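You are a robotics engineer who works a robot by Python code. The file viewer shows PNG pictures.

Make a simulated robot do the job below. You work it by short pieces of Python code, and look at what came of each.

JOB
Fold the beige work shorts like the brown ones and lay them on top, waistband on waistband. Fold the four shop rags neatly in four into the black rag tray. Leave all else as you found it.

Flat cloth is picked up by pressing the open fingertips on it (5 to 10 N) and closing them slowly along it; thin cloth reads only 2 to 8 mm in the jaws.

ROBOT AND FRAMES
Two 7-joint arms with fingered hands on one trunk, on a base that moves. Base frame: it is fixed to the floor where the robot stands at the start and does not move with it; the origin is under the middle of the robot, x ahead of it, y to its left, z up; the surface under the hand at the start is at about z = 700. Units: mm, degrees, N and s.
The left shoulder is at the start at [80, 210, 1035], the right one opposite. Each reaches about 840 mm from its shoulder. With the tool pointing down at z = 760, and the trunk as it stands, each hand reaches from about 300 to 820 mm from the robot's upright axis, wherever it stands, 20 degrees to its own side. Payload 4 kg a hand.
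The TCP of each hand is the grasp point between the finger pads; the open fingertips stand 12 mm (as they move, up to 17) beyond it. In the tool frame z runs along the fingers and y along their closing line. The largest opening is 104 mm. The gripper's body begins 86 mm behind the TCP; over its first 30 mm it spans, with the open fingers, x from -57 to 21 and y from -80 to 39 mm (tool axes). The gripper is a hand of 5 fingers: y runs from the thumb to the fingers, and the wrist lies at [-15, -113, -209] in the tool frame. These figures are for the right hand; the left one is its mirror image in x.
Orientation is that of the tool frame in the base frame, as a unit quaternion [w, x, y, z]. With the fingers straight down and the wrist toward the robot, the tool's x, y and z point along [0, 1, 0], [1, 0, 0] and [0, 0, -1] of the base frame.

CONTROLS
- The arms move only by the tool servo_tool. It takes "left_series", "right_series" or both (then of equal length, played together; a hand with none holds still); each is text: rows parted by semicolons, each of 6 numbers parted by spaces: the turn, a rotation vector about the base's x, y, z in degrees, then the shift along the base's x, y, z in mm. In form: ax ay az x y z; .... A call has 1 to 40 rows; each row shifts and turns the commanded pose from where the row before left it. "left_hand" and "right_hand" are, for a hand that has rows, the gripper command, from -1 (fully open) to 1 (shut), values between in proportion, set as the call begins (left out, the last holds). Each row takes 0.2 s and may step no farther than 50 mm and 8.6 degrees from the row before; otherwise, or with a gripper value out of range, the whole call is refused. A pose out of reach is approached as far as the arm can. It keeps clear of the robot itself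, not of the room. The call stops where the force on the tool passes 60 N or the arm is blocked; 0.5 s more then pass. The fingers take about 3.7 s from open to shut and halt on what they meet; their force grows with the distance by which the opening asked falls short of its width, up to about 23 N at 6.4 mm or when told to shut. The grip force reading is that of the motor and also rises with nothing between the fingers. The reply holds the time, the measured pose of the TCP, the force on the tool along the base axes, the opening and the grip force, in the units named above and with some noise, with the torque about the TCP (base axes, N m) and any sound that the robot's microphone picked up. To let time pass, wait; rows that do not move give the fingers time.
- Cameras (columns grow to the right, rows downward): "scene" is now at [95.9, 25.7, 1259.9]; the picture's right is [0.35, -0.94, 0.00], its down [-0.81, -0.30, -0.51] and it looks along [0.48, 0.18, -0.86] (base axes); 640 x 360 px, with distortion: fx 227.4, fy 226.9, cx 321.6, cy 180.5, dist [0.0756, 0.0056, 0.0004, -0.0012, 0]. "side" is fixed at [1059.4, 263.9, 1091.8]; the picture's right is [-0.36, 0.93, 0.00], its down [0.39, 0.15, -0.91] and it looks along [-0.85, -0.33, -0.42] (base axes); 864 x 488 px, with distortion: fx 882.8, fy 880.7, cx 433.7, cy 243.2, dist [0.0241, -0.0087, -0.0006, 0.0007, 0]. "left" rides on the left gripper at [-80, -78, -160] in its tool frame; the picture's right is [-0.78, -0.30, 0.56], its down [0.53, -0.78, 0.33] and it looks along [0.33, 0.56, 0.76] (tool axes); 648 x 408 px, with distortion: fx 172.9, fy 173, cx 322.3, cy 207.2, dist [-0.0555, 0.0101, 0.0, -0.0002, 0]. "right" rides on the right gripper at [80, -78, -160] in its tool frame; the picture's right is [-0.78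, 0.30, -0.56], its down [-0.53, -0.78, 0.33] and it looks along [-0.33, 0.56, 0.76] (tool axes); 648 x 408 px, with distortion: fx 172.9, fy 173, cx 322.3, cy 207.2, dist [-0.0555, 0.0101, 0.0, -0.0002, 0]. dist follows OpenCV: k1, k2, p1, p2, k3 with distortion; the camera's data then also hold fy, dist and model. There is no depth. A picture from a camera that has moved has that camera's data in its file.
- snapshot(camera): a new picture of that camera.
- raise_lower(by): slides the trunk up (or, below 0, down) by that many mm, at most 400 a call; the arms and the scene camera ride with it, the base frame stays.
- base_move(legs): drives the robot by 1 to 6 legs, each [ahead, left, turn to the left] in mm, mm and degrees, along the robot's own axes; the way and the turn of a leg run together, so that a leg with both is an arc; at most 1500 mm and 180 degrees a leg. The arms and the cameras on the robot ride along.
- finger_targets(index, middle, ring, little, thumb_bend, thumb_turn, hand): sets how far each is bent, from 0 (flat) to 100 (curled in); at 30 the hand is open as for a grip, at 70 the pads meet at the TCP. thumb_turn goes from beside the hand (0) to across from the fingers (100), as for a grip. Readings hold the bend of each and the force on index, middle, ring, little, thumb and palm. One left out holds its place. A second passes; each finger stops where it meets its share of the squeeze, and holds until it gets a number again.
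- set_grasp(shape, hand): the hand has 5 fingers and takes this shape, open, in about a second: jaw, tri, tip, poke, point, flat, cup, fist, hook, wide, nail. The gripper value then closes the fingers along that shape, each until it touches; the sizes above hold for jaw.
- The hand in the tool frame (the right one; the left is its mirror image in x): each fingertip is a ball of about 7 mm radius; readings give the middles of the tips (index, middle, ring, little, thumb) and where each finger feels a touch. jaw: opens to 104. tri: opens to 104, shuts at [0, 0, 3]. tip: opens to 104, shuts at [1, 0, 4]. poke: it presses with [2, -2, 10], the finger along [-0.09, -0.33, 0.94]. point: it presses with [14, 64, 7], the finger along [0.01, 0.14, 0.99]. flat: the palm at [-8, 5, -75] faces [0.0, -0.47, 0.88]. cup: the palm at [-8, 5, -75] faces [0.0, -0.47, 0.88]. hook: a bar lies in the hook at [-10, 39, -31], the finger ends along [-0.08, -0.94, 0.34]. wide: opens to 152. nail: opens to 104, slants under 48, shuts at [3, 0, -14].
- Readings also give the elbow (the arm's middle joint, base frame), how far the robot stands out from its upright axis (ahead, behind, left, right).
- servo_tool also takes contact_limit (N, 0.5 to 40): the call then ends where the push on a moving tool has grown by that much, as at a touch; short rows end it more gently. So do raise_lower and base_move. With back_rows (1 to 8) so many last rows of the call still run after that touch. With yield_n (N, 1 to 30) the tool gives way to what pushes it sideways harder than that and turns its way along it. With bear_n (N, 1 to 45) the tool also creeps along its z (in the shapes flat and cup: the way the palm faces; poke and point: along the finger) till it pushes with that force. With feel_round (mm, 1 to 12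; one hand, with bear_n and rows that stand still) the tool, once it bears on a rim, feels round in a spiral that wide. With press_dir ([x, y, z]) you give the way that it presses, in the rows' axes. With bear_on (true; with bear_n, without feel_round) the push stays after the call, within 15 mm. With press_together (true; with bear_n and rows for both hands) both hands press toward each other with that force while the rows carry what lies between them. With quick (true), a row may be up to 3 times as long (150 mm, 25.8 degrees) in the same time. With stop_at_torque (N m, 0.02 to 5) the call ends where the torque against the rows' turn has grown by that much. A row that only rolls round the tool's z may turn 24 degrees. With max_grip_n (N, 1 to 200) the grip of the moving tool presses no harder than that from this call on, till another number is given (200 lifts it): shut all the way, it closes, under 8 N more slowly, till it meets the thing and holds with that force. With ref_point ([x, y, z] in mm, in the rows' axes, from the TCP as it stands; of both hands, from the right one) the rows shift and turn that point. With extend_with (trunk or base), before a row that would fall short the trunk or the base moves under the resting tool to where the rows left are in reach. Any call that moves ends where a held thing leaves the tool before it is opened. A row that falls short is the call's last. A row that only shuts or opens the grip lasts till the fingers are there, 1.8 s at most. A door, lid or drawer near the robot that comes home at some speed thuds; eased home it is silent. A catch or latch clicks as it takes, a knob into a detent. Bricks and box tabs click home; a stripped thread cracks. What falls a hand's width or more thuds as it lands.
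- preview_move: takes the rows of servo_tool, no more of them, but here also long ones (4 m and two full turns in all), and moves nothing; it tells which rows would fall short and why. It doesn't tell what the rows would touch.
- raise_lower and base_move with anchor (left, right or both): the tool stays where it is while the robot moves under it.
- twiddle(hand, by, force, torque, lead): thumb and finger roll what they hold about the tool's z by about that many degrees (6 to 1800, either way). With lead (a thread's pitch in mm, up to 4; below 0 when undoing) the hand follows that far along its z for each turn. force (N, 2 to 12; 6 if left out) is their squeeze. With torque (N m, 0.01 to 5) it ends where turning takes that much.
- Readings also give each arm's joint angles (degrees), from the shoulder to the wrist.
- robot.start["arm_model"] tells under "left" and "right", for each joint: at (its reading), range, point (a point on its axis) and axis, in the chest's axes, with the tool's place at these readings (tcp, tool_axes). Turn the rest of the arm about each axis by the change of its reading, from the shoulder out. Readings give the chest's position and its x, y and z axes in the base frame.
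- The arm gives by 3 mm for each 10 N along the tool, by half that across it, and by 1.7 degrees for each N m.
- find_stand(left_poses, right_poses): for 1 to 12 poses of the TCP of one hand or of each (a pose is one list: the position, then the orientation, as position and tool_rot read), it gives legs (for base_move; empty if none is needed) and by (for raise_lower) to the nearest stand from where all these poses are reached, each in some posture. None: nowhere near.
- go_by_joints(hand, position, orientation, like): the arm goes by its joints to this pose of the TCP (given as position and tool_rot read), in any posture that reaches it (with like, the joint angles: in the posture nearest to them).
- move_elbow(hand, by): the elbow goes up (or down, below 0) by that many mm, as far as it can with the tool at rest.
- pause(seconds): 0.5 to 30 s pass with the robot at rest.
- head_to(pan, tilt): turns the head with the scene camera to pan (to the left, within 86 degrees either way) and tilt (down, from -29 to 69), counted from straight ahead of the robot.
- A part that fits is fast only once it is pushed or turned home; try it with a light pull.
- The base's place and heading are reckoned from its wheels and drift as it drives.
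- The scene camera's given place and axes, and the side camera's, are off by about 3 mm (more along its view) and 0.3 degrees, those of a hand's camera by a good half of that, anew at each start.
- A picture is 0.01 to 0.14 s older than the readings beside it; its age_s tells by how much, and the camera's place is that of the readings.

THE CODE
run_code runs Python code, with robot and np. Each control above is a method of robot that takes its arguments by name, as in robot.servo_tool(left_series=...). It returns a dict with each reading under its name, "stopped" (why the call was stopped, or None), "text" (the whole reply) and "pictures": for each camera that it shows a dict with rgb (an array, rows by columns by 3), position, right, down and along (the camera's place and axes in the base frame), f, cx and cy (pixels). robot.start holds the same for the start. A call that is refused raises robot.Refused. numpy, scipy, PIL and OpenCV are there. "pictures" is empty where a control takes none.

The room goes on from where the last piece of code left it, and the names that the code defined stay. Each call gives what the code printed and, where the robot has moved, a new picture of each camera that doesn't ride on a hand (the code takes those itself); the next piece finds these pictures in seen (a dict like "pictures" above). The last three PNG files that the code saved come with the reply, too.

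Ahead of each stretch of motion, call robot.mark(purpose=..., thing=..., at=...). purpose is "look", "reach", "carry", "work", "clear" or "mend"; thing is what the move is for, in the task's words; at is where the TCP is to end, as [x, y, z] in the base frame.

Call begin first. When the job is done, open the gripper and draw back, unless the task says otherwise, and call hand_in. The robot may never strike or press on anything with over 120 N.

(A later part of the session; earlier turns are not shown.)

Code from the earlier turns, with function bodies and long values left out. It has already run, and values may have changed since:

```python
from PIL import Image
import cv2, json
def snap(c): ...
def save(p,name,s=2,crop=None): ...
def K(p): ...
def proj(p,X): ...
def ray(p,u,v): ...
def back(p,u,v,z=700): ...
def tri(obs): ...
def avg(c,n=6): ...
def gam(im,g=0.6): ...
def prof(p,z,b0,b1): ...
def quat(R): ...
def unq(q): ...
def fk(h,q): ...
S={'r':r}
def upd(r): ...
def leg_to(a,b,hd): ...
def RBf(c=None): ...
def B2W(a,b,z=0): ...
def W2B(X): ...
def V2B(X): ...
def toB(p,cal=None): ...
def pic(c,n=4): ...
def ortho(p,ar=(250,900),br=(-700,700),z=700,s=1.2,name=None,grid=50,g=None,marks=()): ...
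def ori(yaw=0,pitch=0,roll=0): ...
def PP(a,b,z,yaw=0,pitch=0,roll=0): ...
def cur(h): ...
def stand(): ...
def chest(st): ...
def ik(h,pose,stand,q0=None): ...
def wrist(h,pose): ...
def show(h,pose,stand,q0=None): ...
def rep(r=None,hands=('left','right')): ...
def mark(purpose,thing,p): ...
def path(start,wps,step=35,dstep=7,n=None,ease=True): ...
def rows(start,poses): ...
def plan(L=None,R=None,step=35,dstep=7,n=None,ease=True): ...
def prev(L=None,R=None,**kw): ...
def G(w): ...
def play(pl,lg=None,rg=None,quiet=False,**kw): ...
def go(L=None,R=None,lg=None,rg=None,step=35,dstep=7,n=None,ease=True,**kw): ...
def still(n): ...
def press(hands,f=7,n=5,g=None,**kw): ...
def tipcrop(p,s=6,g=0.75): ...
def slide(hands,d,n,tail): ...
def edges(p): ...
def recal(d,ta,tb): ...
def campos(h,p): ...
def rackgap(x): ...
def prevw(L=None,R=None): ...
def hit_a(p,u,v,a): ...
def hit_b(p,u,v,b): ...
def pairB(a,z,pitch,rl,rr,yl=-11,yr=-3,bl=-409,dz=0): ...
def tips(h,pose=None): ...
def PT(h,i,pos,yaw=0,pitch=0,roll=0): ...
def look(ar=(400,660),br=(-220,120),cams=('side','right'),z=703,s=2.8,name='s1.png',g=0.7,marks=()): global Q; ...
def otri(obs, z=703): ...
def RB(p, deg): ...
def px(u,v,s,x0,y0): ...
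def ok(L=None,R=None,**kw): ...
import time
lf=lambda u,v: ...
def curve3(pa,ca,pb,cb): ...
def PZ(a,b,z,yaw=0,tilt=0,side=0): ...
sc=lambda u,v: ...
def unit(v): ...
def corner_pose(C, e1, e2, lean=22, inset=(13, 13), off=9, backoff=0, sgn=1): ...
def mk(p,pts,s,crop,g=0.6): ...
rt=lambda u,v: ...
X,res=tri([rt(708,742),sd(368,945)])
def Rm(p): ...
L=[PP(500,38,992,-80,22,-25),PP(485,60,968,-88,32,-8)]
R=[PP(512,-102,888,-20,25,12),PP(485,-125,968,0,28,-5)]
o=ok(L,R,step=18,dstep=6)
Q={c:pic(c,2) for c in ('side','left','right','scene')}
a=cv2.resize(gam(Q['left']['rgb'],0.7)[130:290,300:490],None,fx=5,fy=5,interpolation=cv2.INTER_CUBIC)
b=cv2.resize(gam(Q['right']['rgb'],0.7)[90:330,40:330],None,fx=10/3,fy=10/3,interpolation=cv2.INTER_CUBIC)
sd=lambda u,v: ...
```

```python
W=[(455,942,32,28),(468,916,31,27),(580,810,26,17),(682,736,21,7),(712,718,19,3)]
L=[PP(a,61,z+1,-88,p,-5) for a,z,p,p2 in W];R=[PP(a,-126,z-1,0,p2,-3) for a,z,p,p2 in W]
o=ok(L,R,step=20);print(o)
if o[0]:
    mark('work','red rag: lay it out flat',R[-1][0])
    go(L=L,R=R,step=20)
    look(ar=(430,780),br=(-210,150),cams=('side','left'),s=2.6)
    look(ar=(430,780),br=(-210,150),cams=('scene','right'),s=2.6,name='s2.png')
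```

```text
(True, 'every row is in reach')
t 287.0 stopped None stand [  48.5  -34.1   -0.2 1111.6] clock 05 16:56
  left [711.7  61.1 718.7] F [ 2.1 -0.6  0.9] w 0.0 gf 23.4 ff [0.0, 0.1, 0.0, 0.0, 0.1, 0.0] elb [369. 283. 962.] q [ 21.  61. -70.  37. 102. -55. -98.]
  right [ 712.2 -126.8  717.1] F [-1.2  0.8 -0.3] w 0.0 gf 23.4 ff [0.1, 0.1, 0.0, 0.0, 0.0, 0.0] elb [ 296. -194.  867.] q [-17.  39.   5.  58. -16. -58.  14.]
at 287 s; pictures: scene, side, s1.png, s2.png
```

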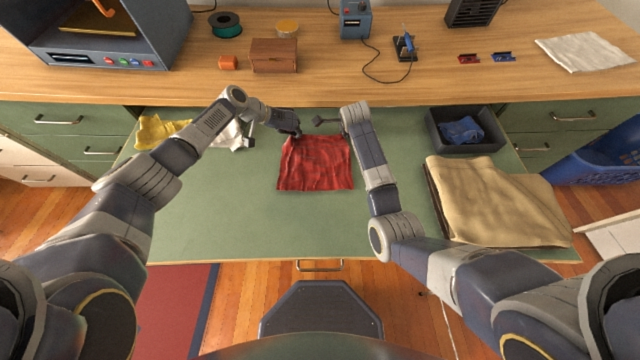

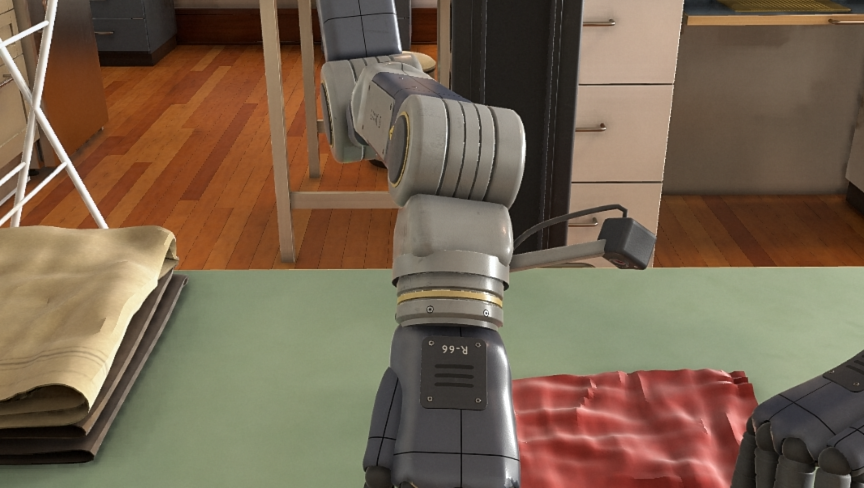

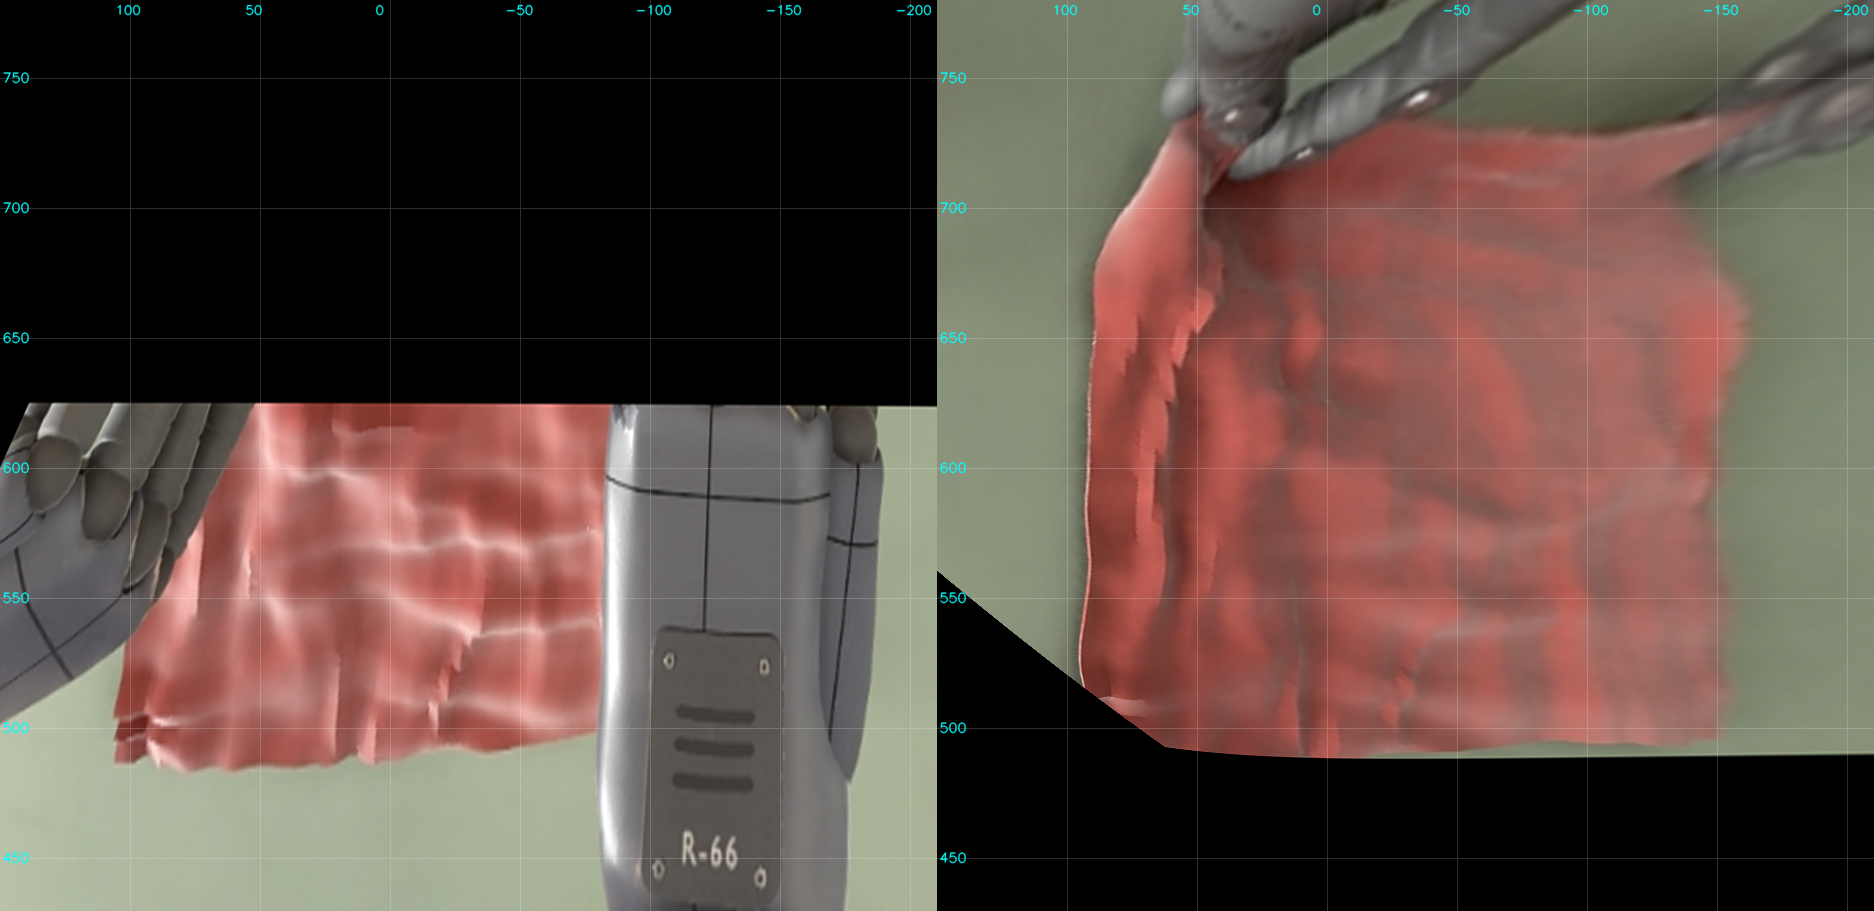

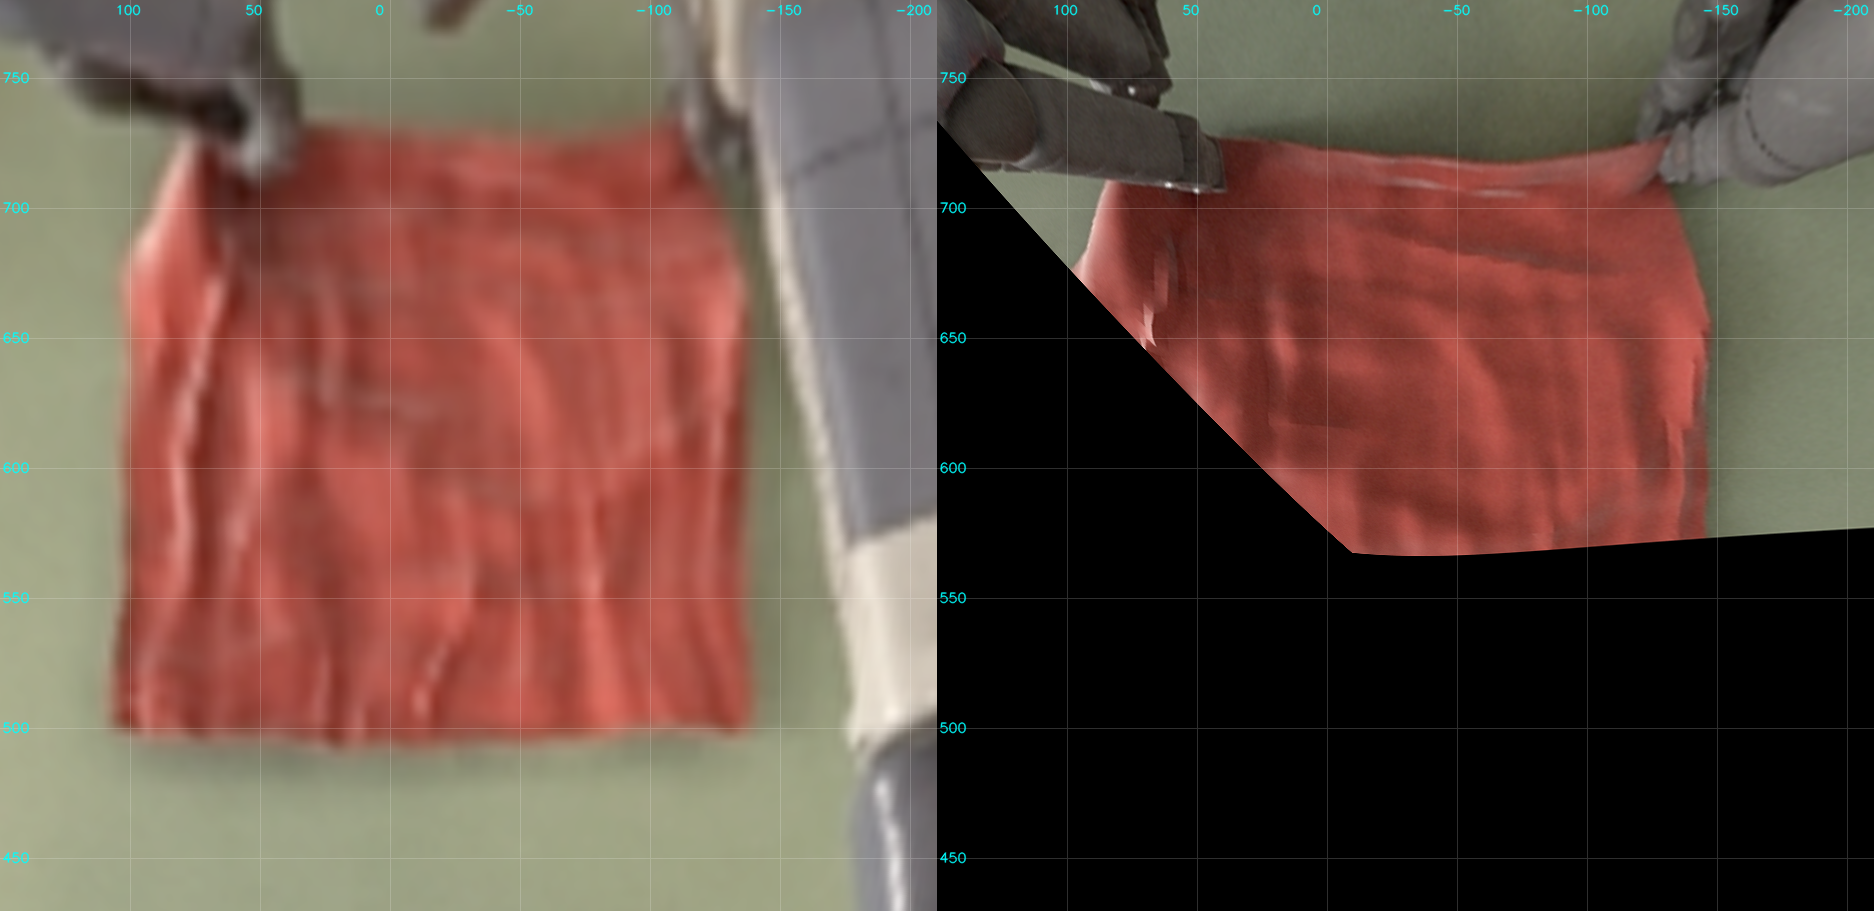

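```python
mark('clear','red rag: let go of the corners',(722,-126,722))
go(L=[PP(712,73,722,-88,19,-4)],R=[PP(724,-126,720,0,3,-2)],lg=G(42),rg=G(42),n=5,ease=False,quiet=True)
L=[PP(706,84,750,-78,16,-3),PP(655,86,756,-42,7,-2),PP(612,81,738,-5,0,-2)]
R=[PP(728,-127,746,1,3,0),PP(670,-127,756,3,2,1),PP(612,-127,738,5,0,2)]
o=ok(L,R,step=25);print(o)
if o[0]:
    mark('reach','red rag: ends of its middle line',(612,-127,714))
    go(L=L,R=R,step=25)
    look(ar=(450,780),br=(-190,150),cams=('left','right'),s=2.8,z=704)
    look(ar=(450,780),br=(-190,150),cams=('scene','side'),s=2.8,z=704,name='s2.png')
```

```text
(True, 'every row is in reach')
t 292.1 stopped None stand [  48.5  -34.1   -0.2 1111.4] clock 05 16:57
  left [611.9  80.5 738.8] F [1.  0.1 2.3] w 41.4 gf 0.0 ff [0.1, 0.1, 0.0, 0.0, 0.0, 0.0] elb [303. 343. 930.] q [ 40.  53. -87.  88.  27. -63.  49.]
  right [ 611.  -127.4  738.5] F [-0.5  0.6  0.9] w 42.9 gf 0.0 ff [0.1, 0.0, 0.0, 0.1, 0.0, 0.1] elb [ 225. -208.  829.] q [-20.  24.   8.  86.  -6. -72.   7.]
at 292 s; pictures: scene, side, s1.png, s2.png
```

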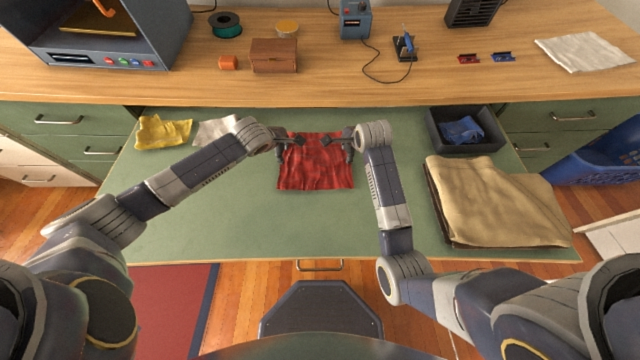

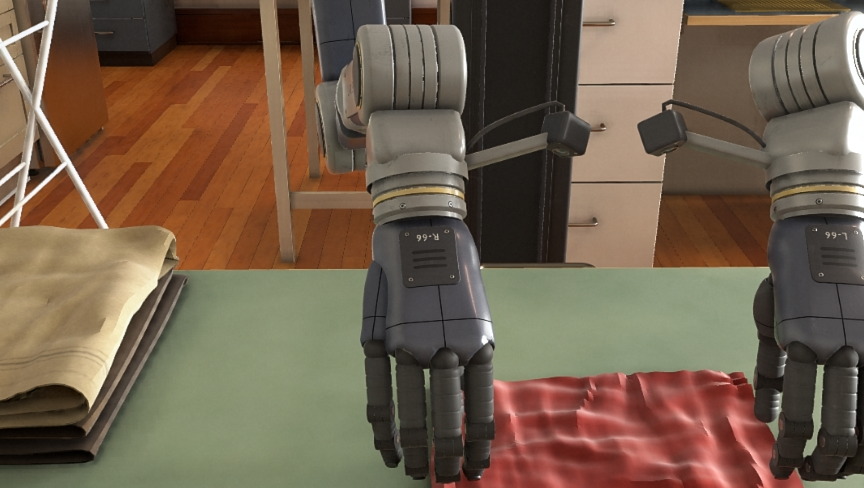

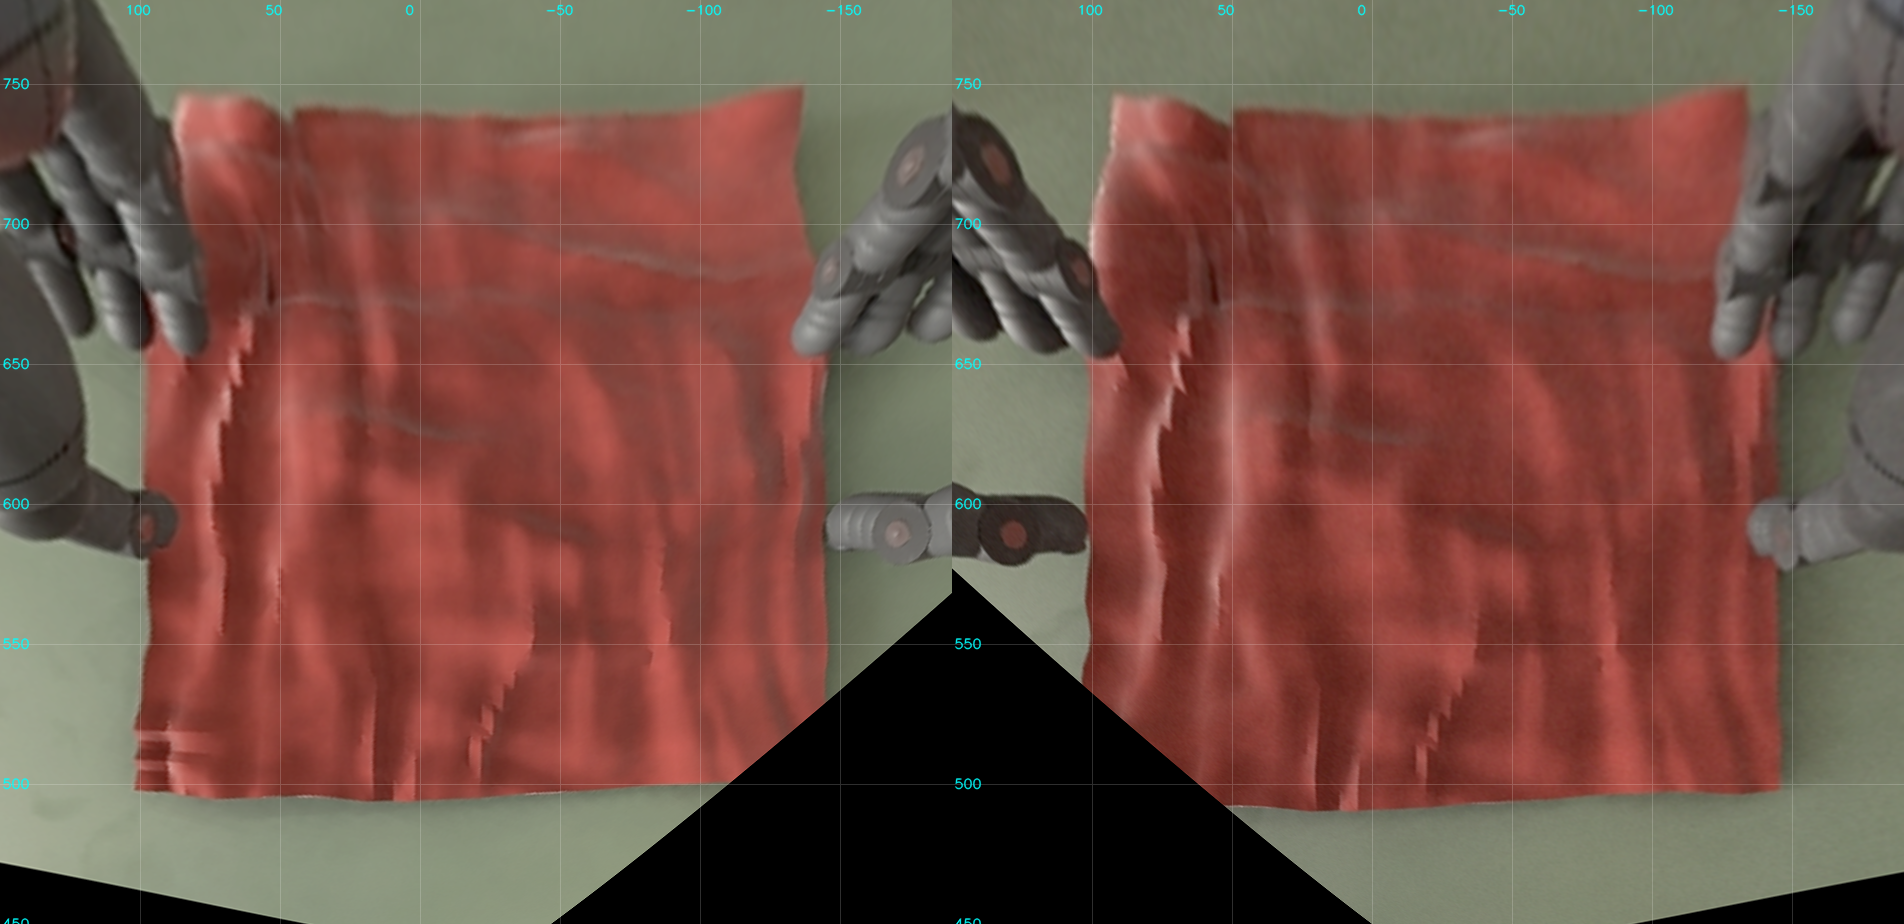

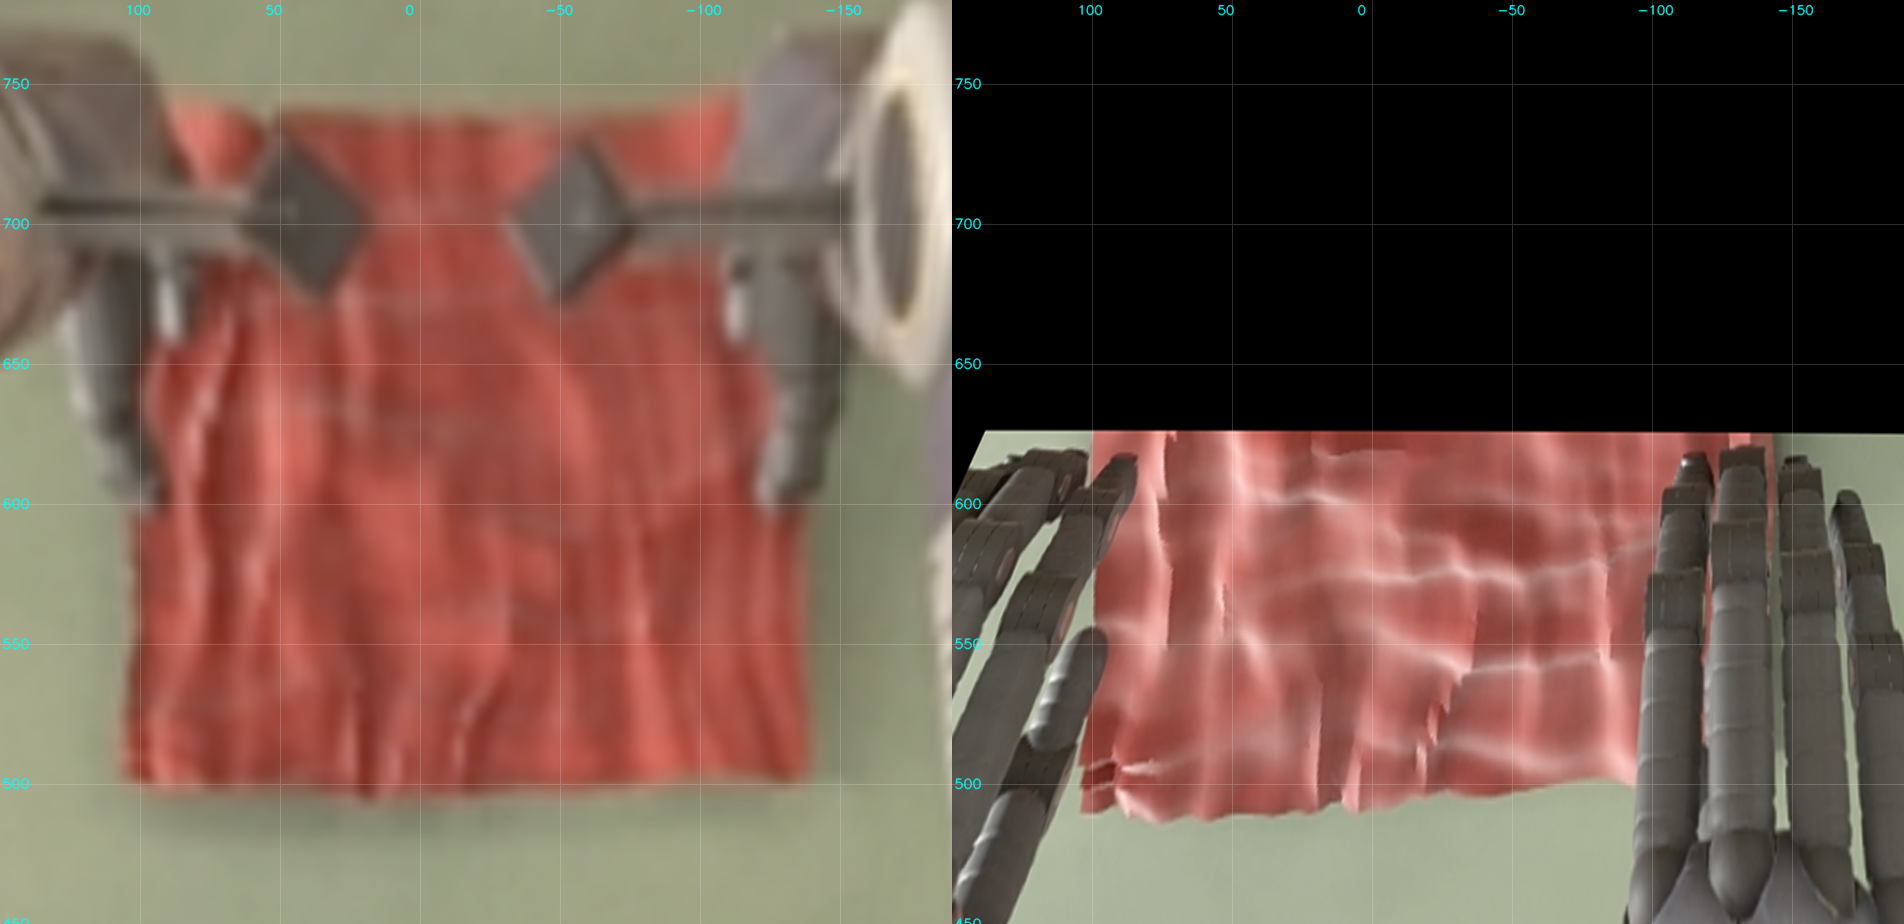

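```python
def midpinch(aL,bL,aR,bR,yaw=5,roll=2):
    go(L=[PP(aL,bL,715.5,-yaw,0,-roll)],R=[PP(aR,bR,715,yaw,0,roll)],n=4,quiet=True)
    press(['left','right'],8,3)
    print(tips('left')[[0,1,4]].round(1).tolist(),tips('right')[[0,1,4]].round(1).tolist())
    press(['left','right'],8,3,g=1)
midpinch(619.5,81,622.5,-128)
look(ar=(450,780),br=(-190,150),cams=('left','right'),s=2.8,z=704)
```

```text
t 294.4 stopped None stand [  48.5  -34.1   -0.2 1111.5] clock 05 16:57
  left [619.2  80.8 712.8] F [-0.1  0.6  6.1] w 41.2 gf 0.1 ff [0.1, 0.1, 0.1, 0.0, 0.0, 0.0] elb [304. 334. 923.] q [ 38.  51. -87.  83.  26. -59.  48.]
  right [ 623.5 -127.7  712.9] F [-2.9 -0.1  5.8] w 43.2 gf 0.0 ff [0.0, 0.0, 0.1, 0.0, 0.0, 0.0] elb [ 227. -209.  830.] q [-19.  24.   9.  80.  -5. -66.   6.]
[[646.7, 72.7, 708.9], [647.7, 89.2, 708.9], [590.5, 83.6, 709.8]] [[651.9, -119.0, 709.3], [652.2, -136.2, 709.4], [595.3, -130.0, 709.2]]
t 297.2 stopped None stand [  48.6  -34.2   -0.2 1111.5] clock 05 16:57
  left [619.7  80.3 713. ] F [0.2 0.8 7.5] w 0.0 gf 22.7 ff [0.0, 0.0, 0.1, 0.1, 0.0, 0.0] elb [304. 333. 923.] q [ 38.  51. -87.  82.  26. -59.  48.]
  right [ 623.8 -128.8  713. ] F [-2.6 -1.3  8.4] w 0.0 gf 23.3 ff [0.0, 0.1, 0.0, 0.0, 0.1, 0.1] elb [ 227. -209.  830.] q [-19.  24.   9.  80.  -5. -66.   5.]
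at 297 s; pictures: scene, side, s1.png
```

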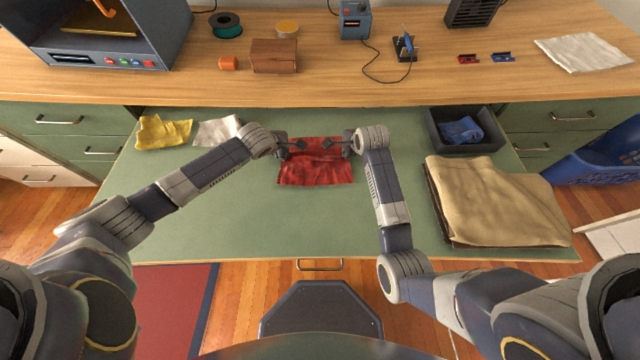

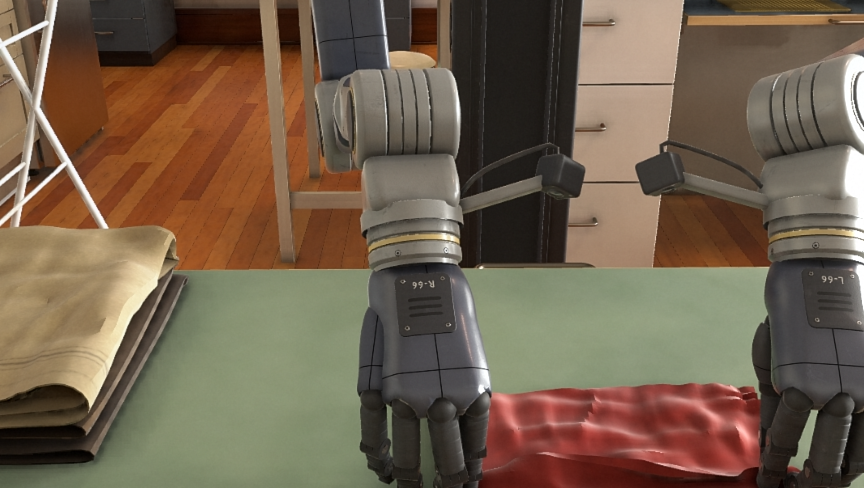

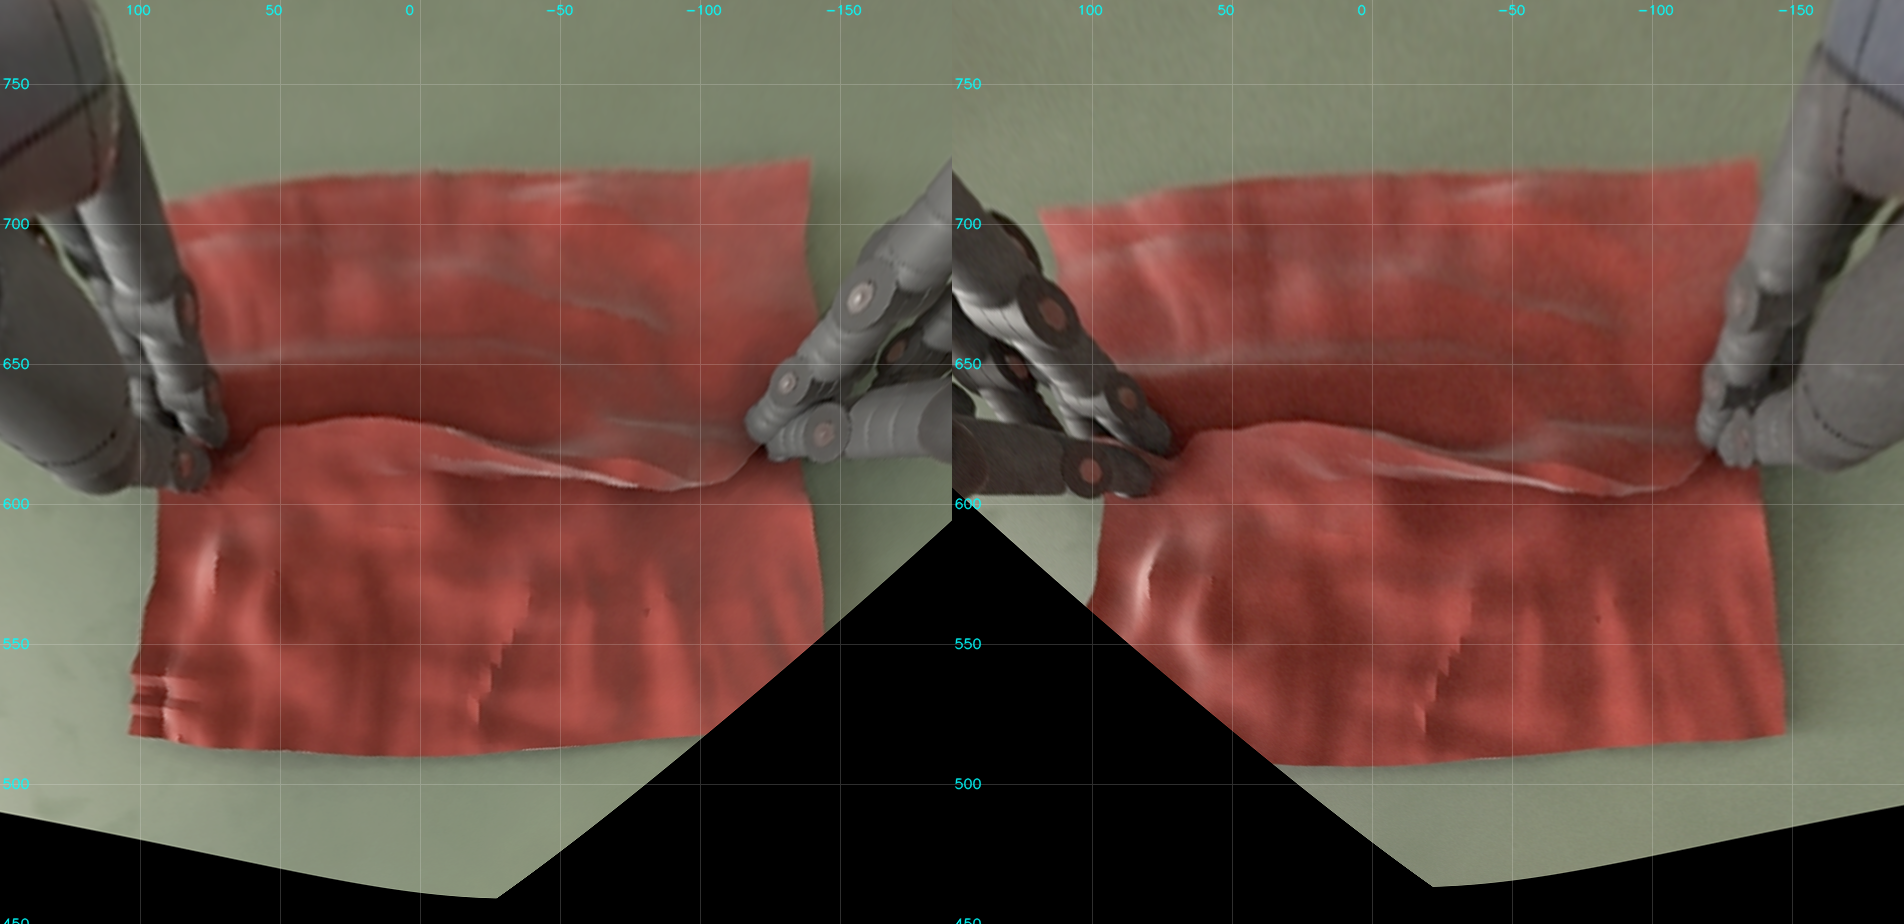

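```python
L=[PP(612,78,765,-5,0,-2),PP(575,50,822,-4,0,-2),PP(520,-5,841,-3,0,-2),PP(482,-23,840,-3,0,-2)]
R=[PP(614,-133,765,5,0,2),PP(576,-163,822,4,0,2),PP(520,-219,841,3,0,2),PP(482,-237,840,3,0,2)]
o=ok(L,R,step=20);print(o)
if o[0]:
    mark('work','red rag: fold in half',(622,-237,718))
    go(L=L,R=R,step=20)
    time.sleep(0.8)
    Q={c:pic(c,2) for c in ('side','left','right')}
    save(gam(Q['side']['rgb'],0.7),'s1.png',s=3,crop=(200,100,800,488))
    Image.fromarray(np.hstack([gam(Q['left']['rgb'],0.7)[60:320,250:560],gam(Q['right']['rgb'],0.7)[60:320,90:400]])).resize((1860,780)).save('s2.png')
```

```text
(True, 'every row is in reach')
t 301.3 stopped None stand [  48.5  -34.1   -0.2 1110.8] clock 05 16:58
  left [481.9 -22.4 836.4] F [1.9 0.6 1.6] w 0.0 gf 23.1 ff [0.1, 0.0, 0.1, 0.0, 0.0, 0.0] elb [353. 288. 942.] q [ 23.  56. -82. 113.  24. -97.  72.]
  right [ 481.3 -235.8  835.7] F [-0.7 -0.3  0.8] w 0.0 gf 3.1 ff [0.0, 0.0, 0.1, 0.1, 0.0, 0.0] elb [ 178. -232.  814.] q [  -9.   13.   15.  124.    4. -100.   -7.]
  off target right 4.5 0.5
at 301 s; pictures: scene, side, s1.png, s2.png
```

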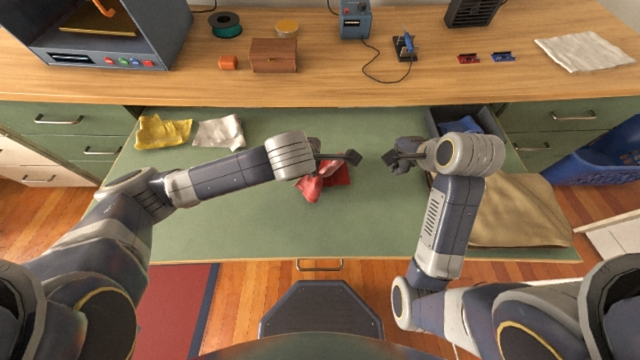

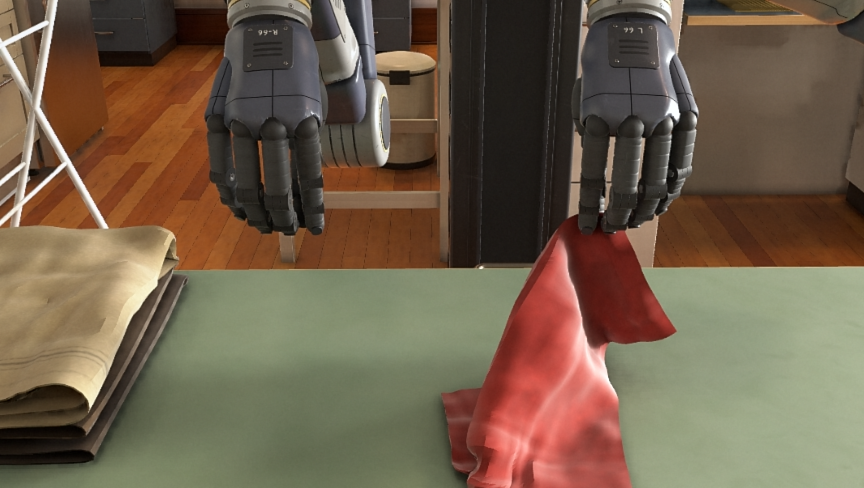

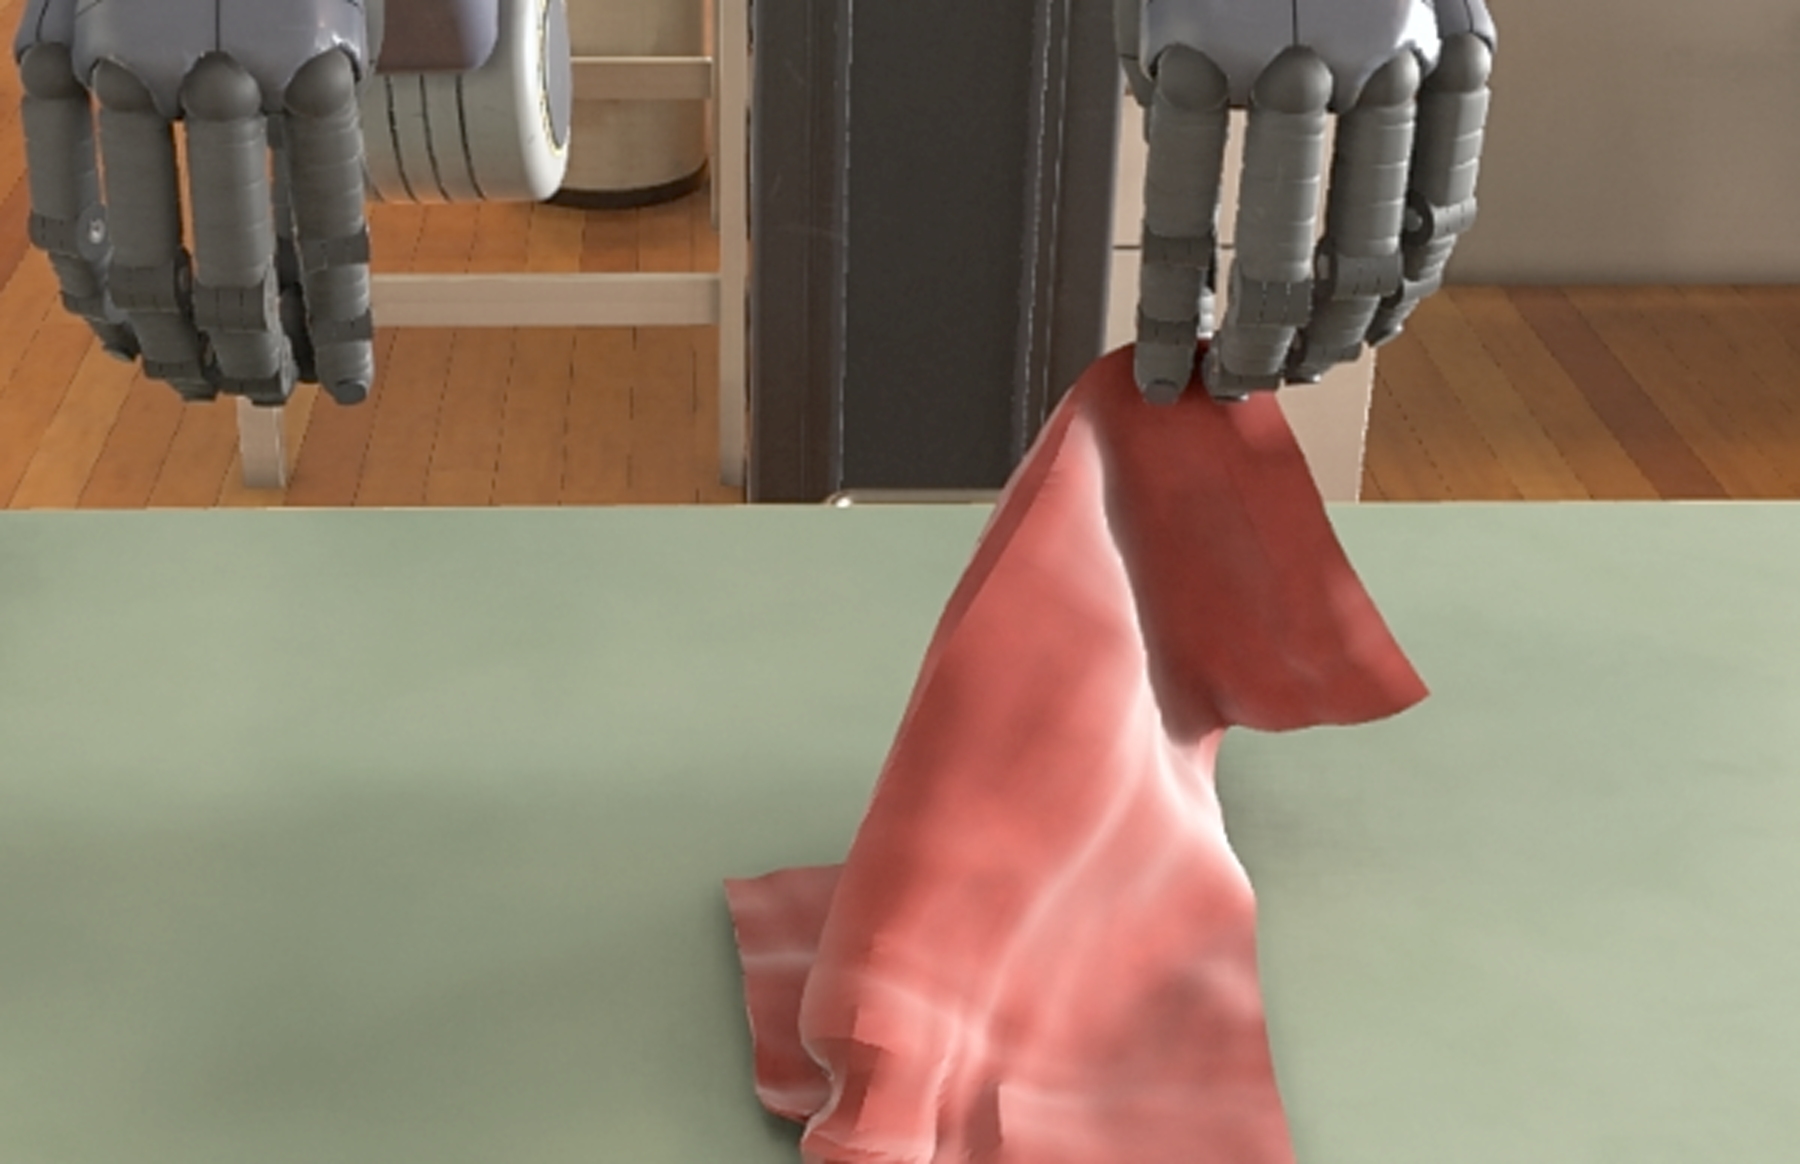

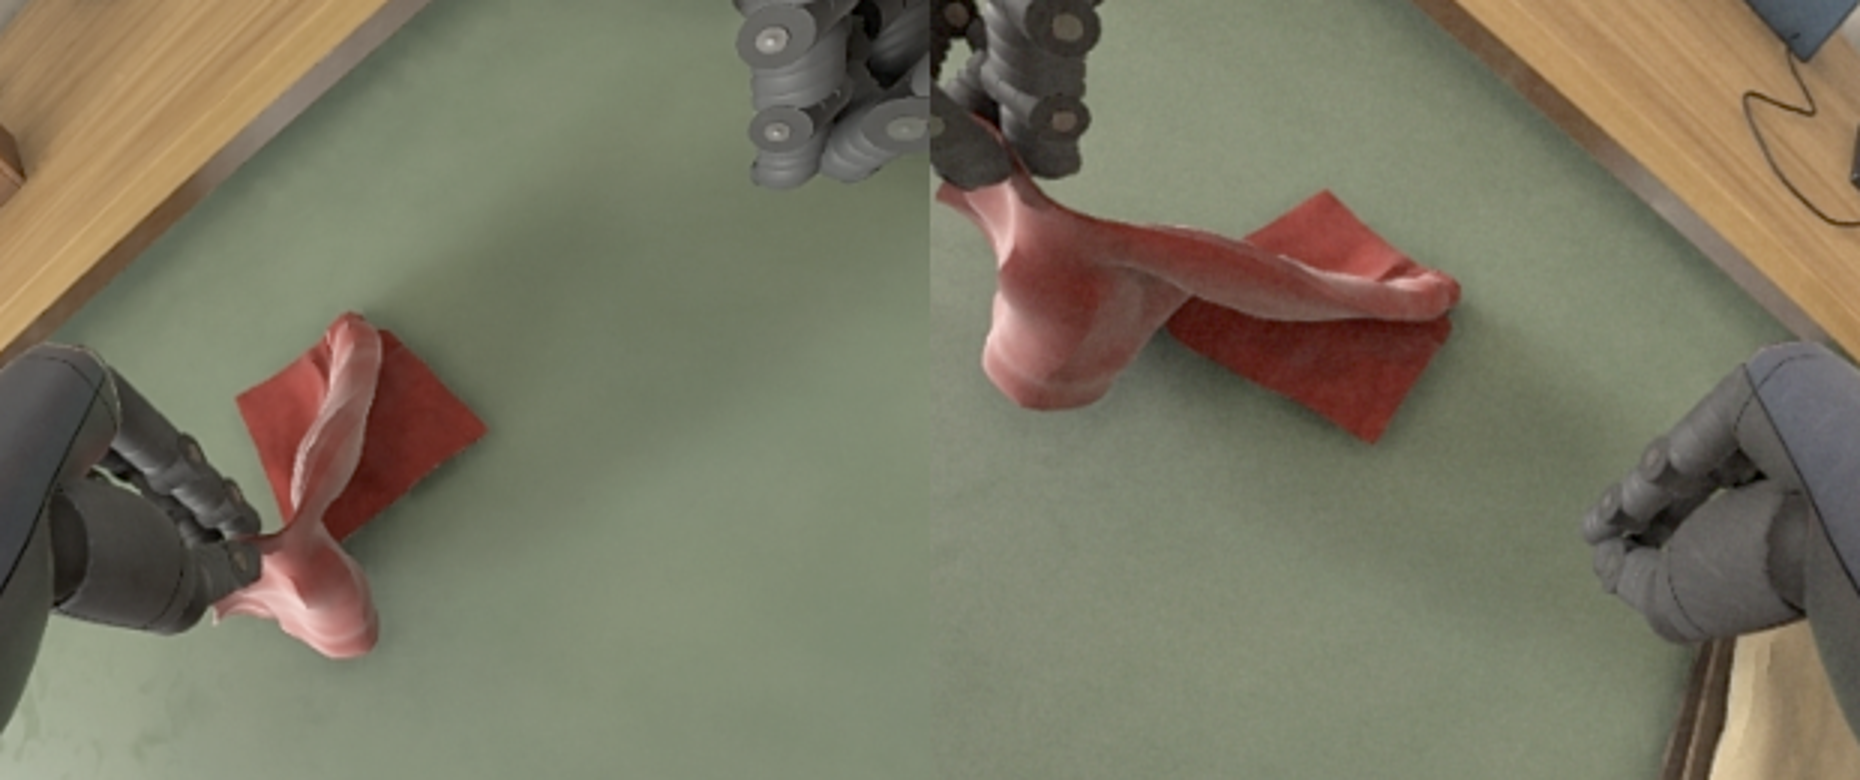

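```python
print([l for l in S['r']['text'].split('\n') if ':' not in l[:25] or 'stop' in l or 'sound' in l])
print(S['r']['text'][-700:])
Q={c:pic(c,3) for c in ('side','left','right','scene')}
Image.fromarray(np.hstack([ortho(Q[c],ar=(480,720),br=(-190,60),z=703,s=3.8,g=0.7,grid=25) for c in ('left','right')])).save('s1.png')
Image.fromarray(np.hstack([ortho(Q[c],ar=(480,720),br=(-190,60),z=703,s=3.8,g=0.7,grid=25) for c in ('scene','side')])).save('s2.png')
```

```text
["left joints allow a turn about the tool's z of: [230.0, -90.0]", "right joints allow a turn about the tool's z of: [140.0, -220.0]", 'trunk travel left (down, up): [-486.0, 354.0]']
71.0, 71.0, 68.0, 100.0]
right_finger forces: [0.0, 0.0, 0.1, 0.1, 0.0, 0.0]
right_fingertips: [[6.7, 1.5, 4.3], [-10.7, 1.7, 3.2], [-27.9, 3.8, 0.1], [-43.6, 4.8, -11.3], [-2.5, -6.1, 1.4]]
right_joint angles: [-9.4, 13.3, 15.0, 123.7, 4.3, -100.3, -6.8]
right_elbow: [259.0, -148.0, 814.0]
left joints allow a turn about the tool's z of: [230.0, -90.0]
right joints allow a turn about the tool's z of: [140.0, -220.0]
trunk travel left (down, up): [-486.0, 354.0]
robot x, y, heading: [63.8, -13.5, 22.0]
stands out: [480.0, 270.0, 390.0, 280.0]
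chest position: [68.4, -12.6, 1110.8]
chest axes: [[0.9284, 0.3716, -0.0022], [-0.3716, 0.9284, 0.0], [0.0021, 0.0008, 1.0]]
head pan, tilt: [0.0, 59.0]
at 301 s; pictures: s1.png, s2.png
```

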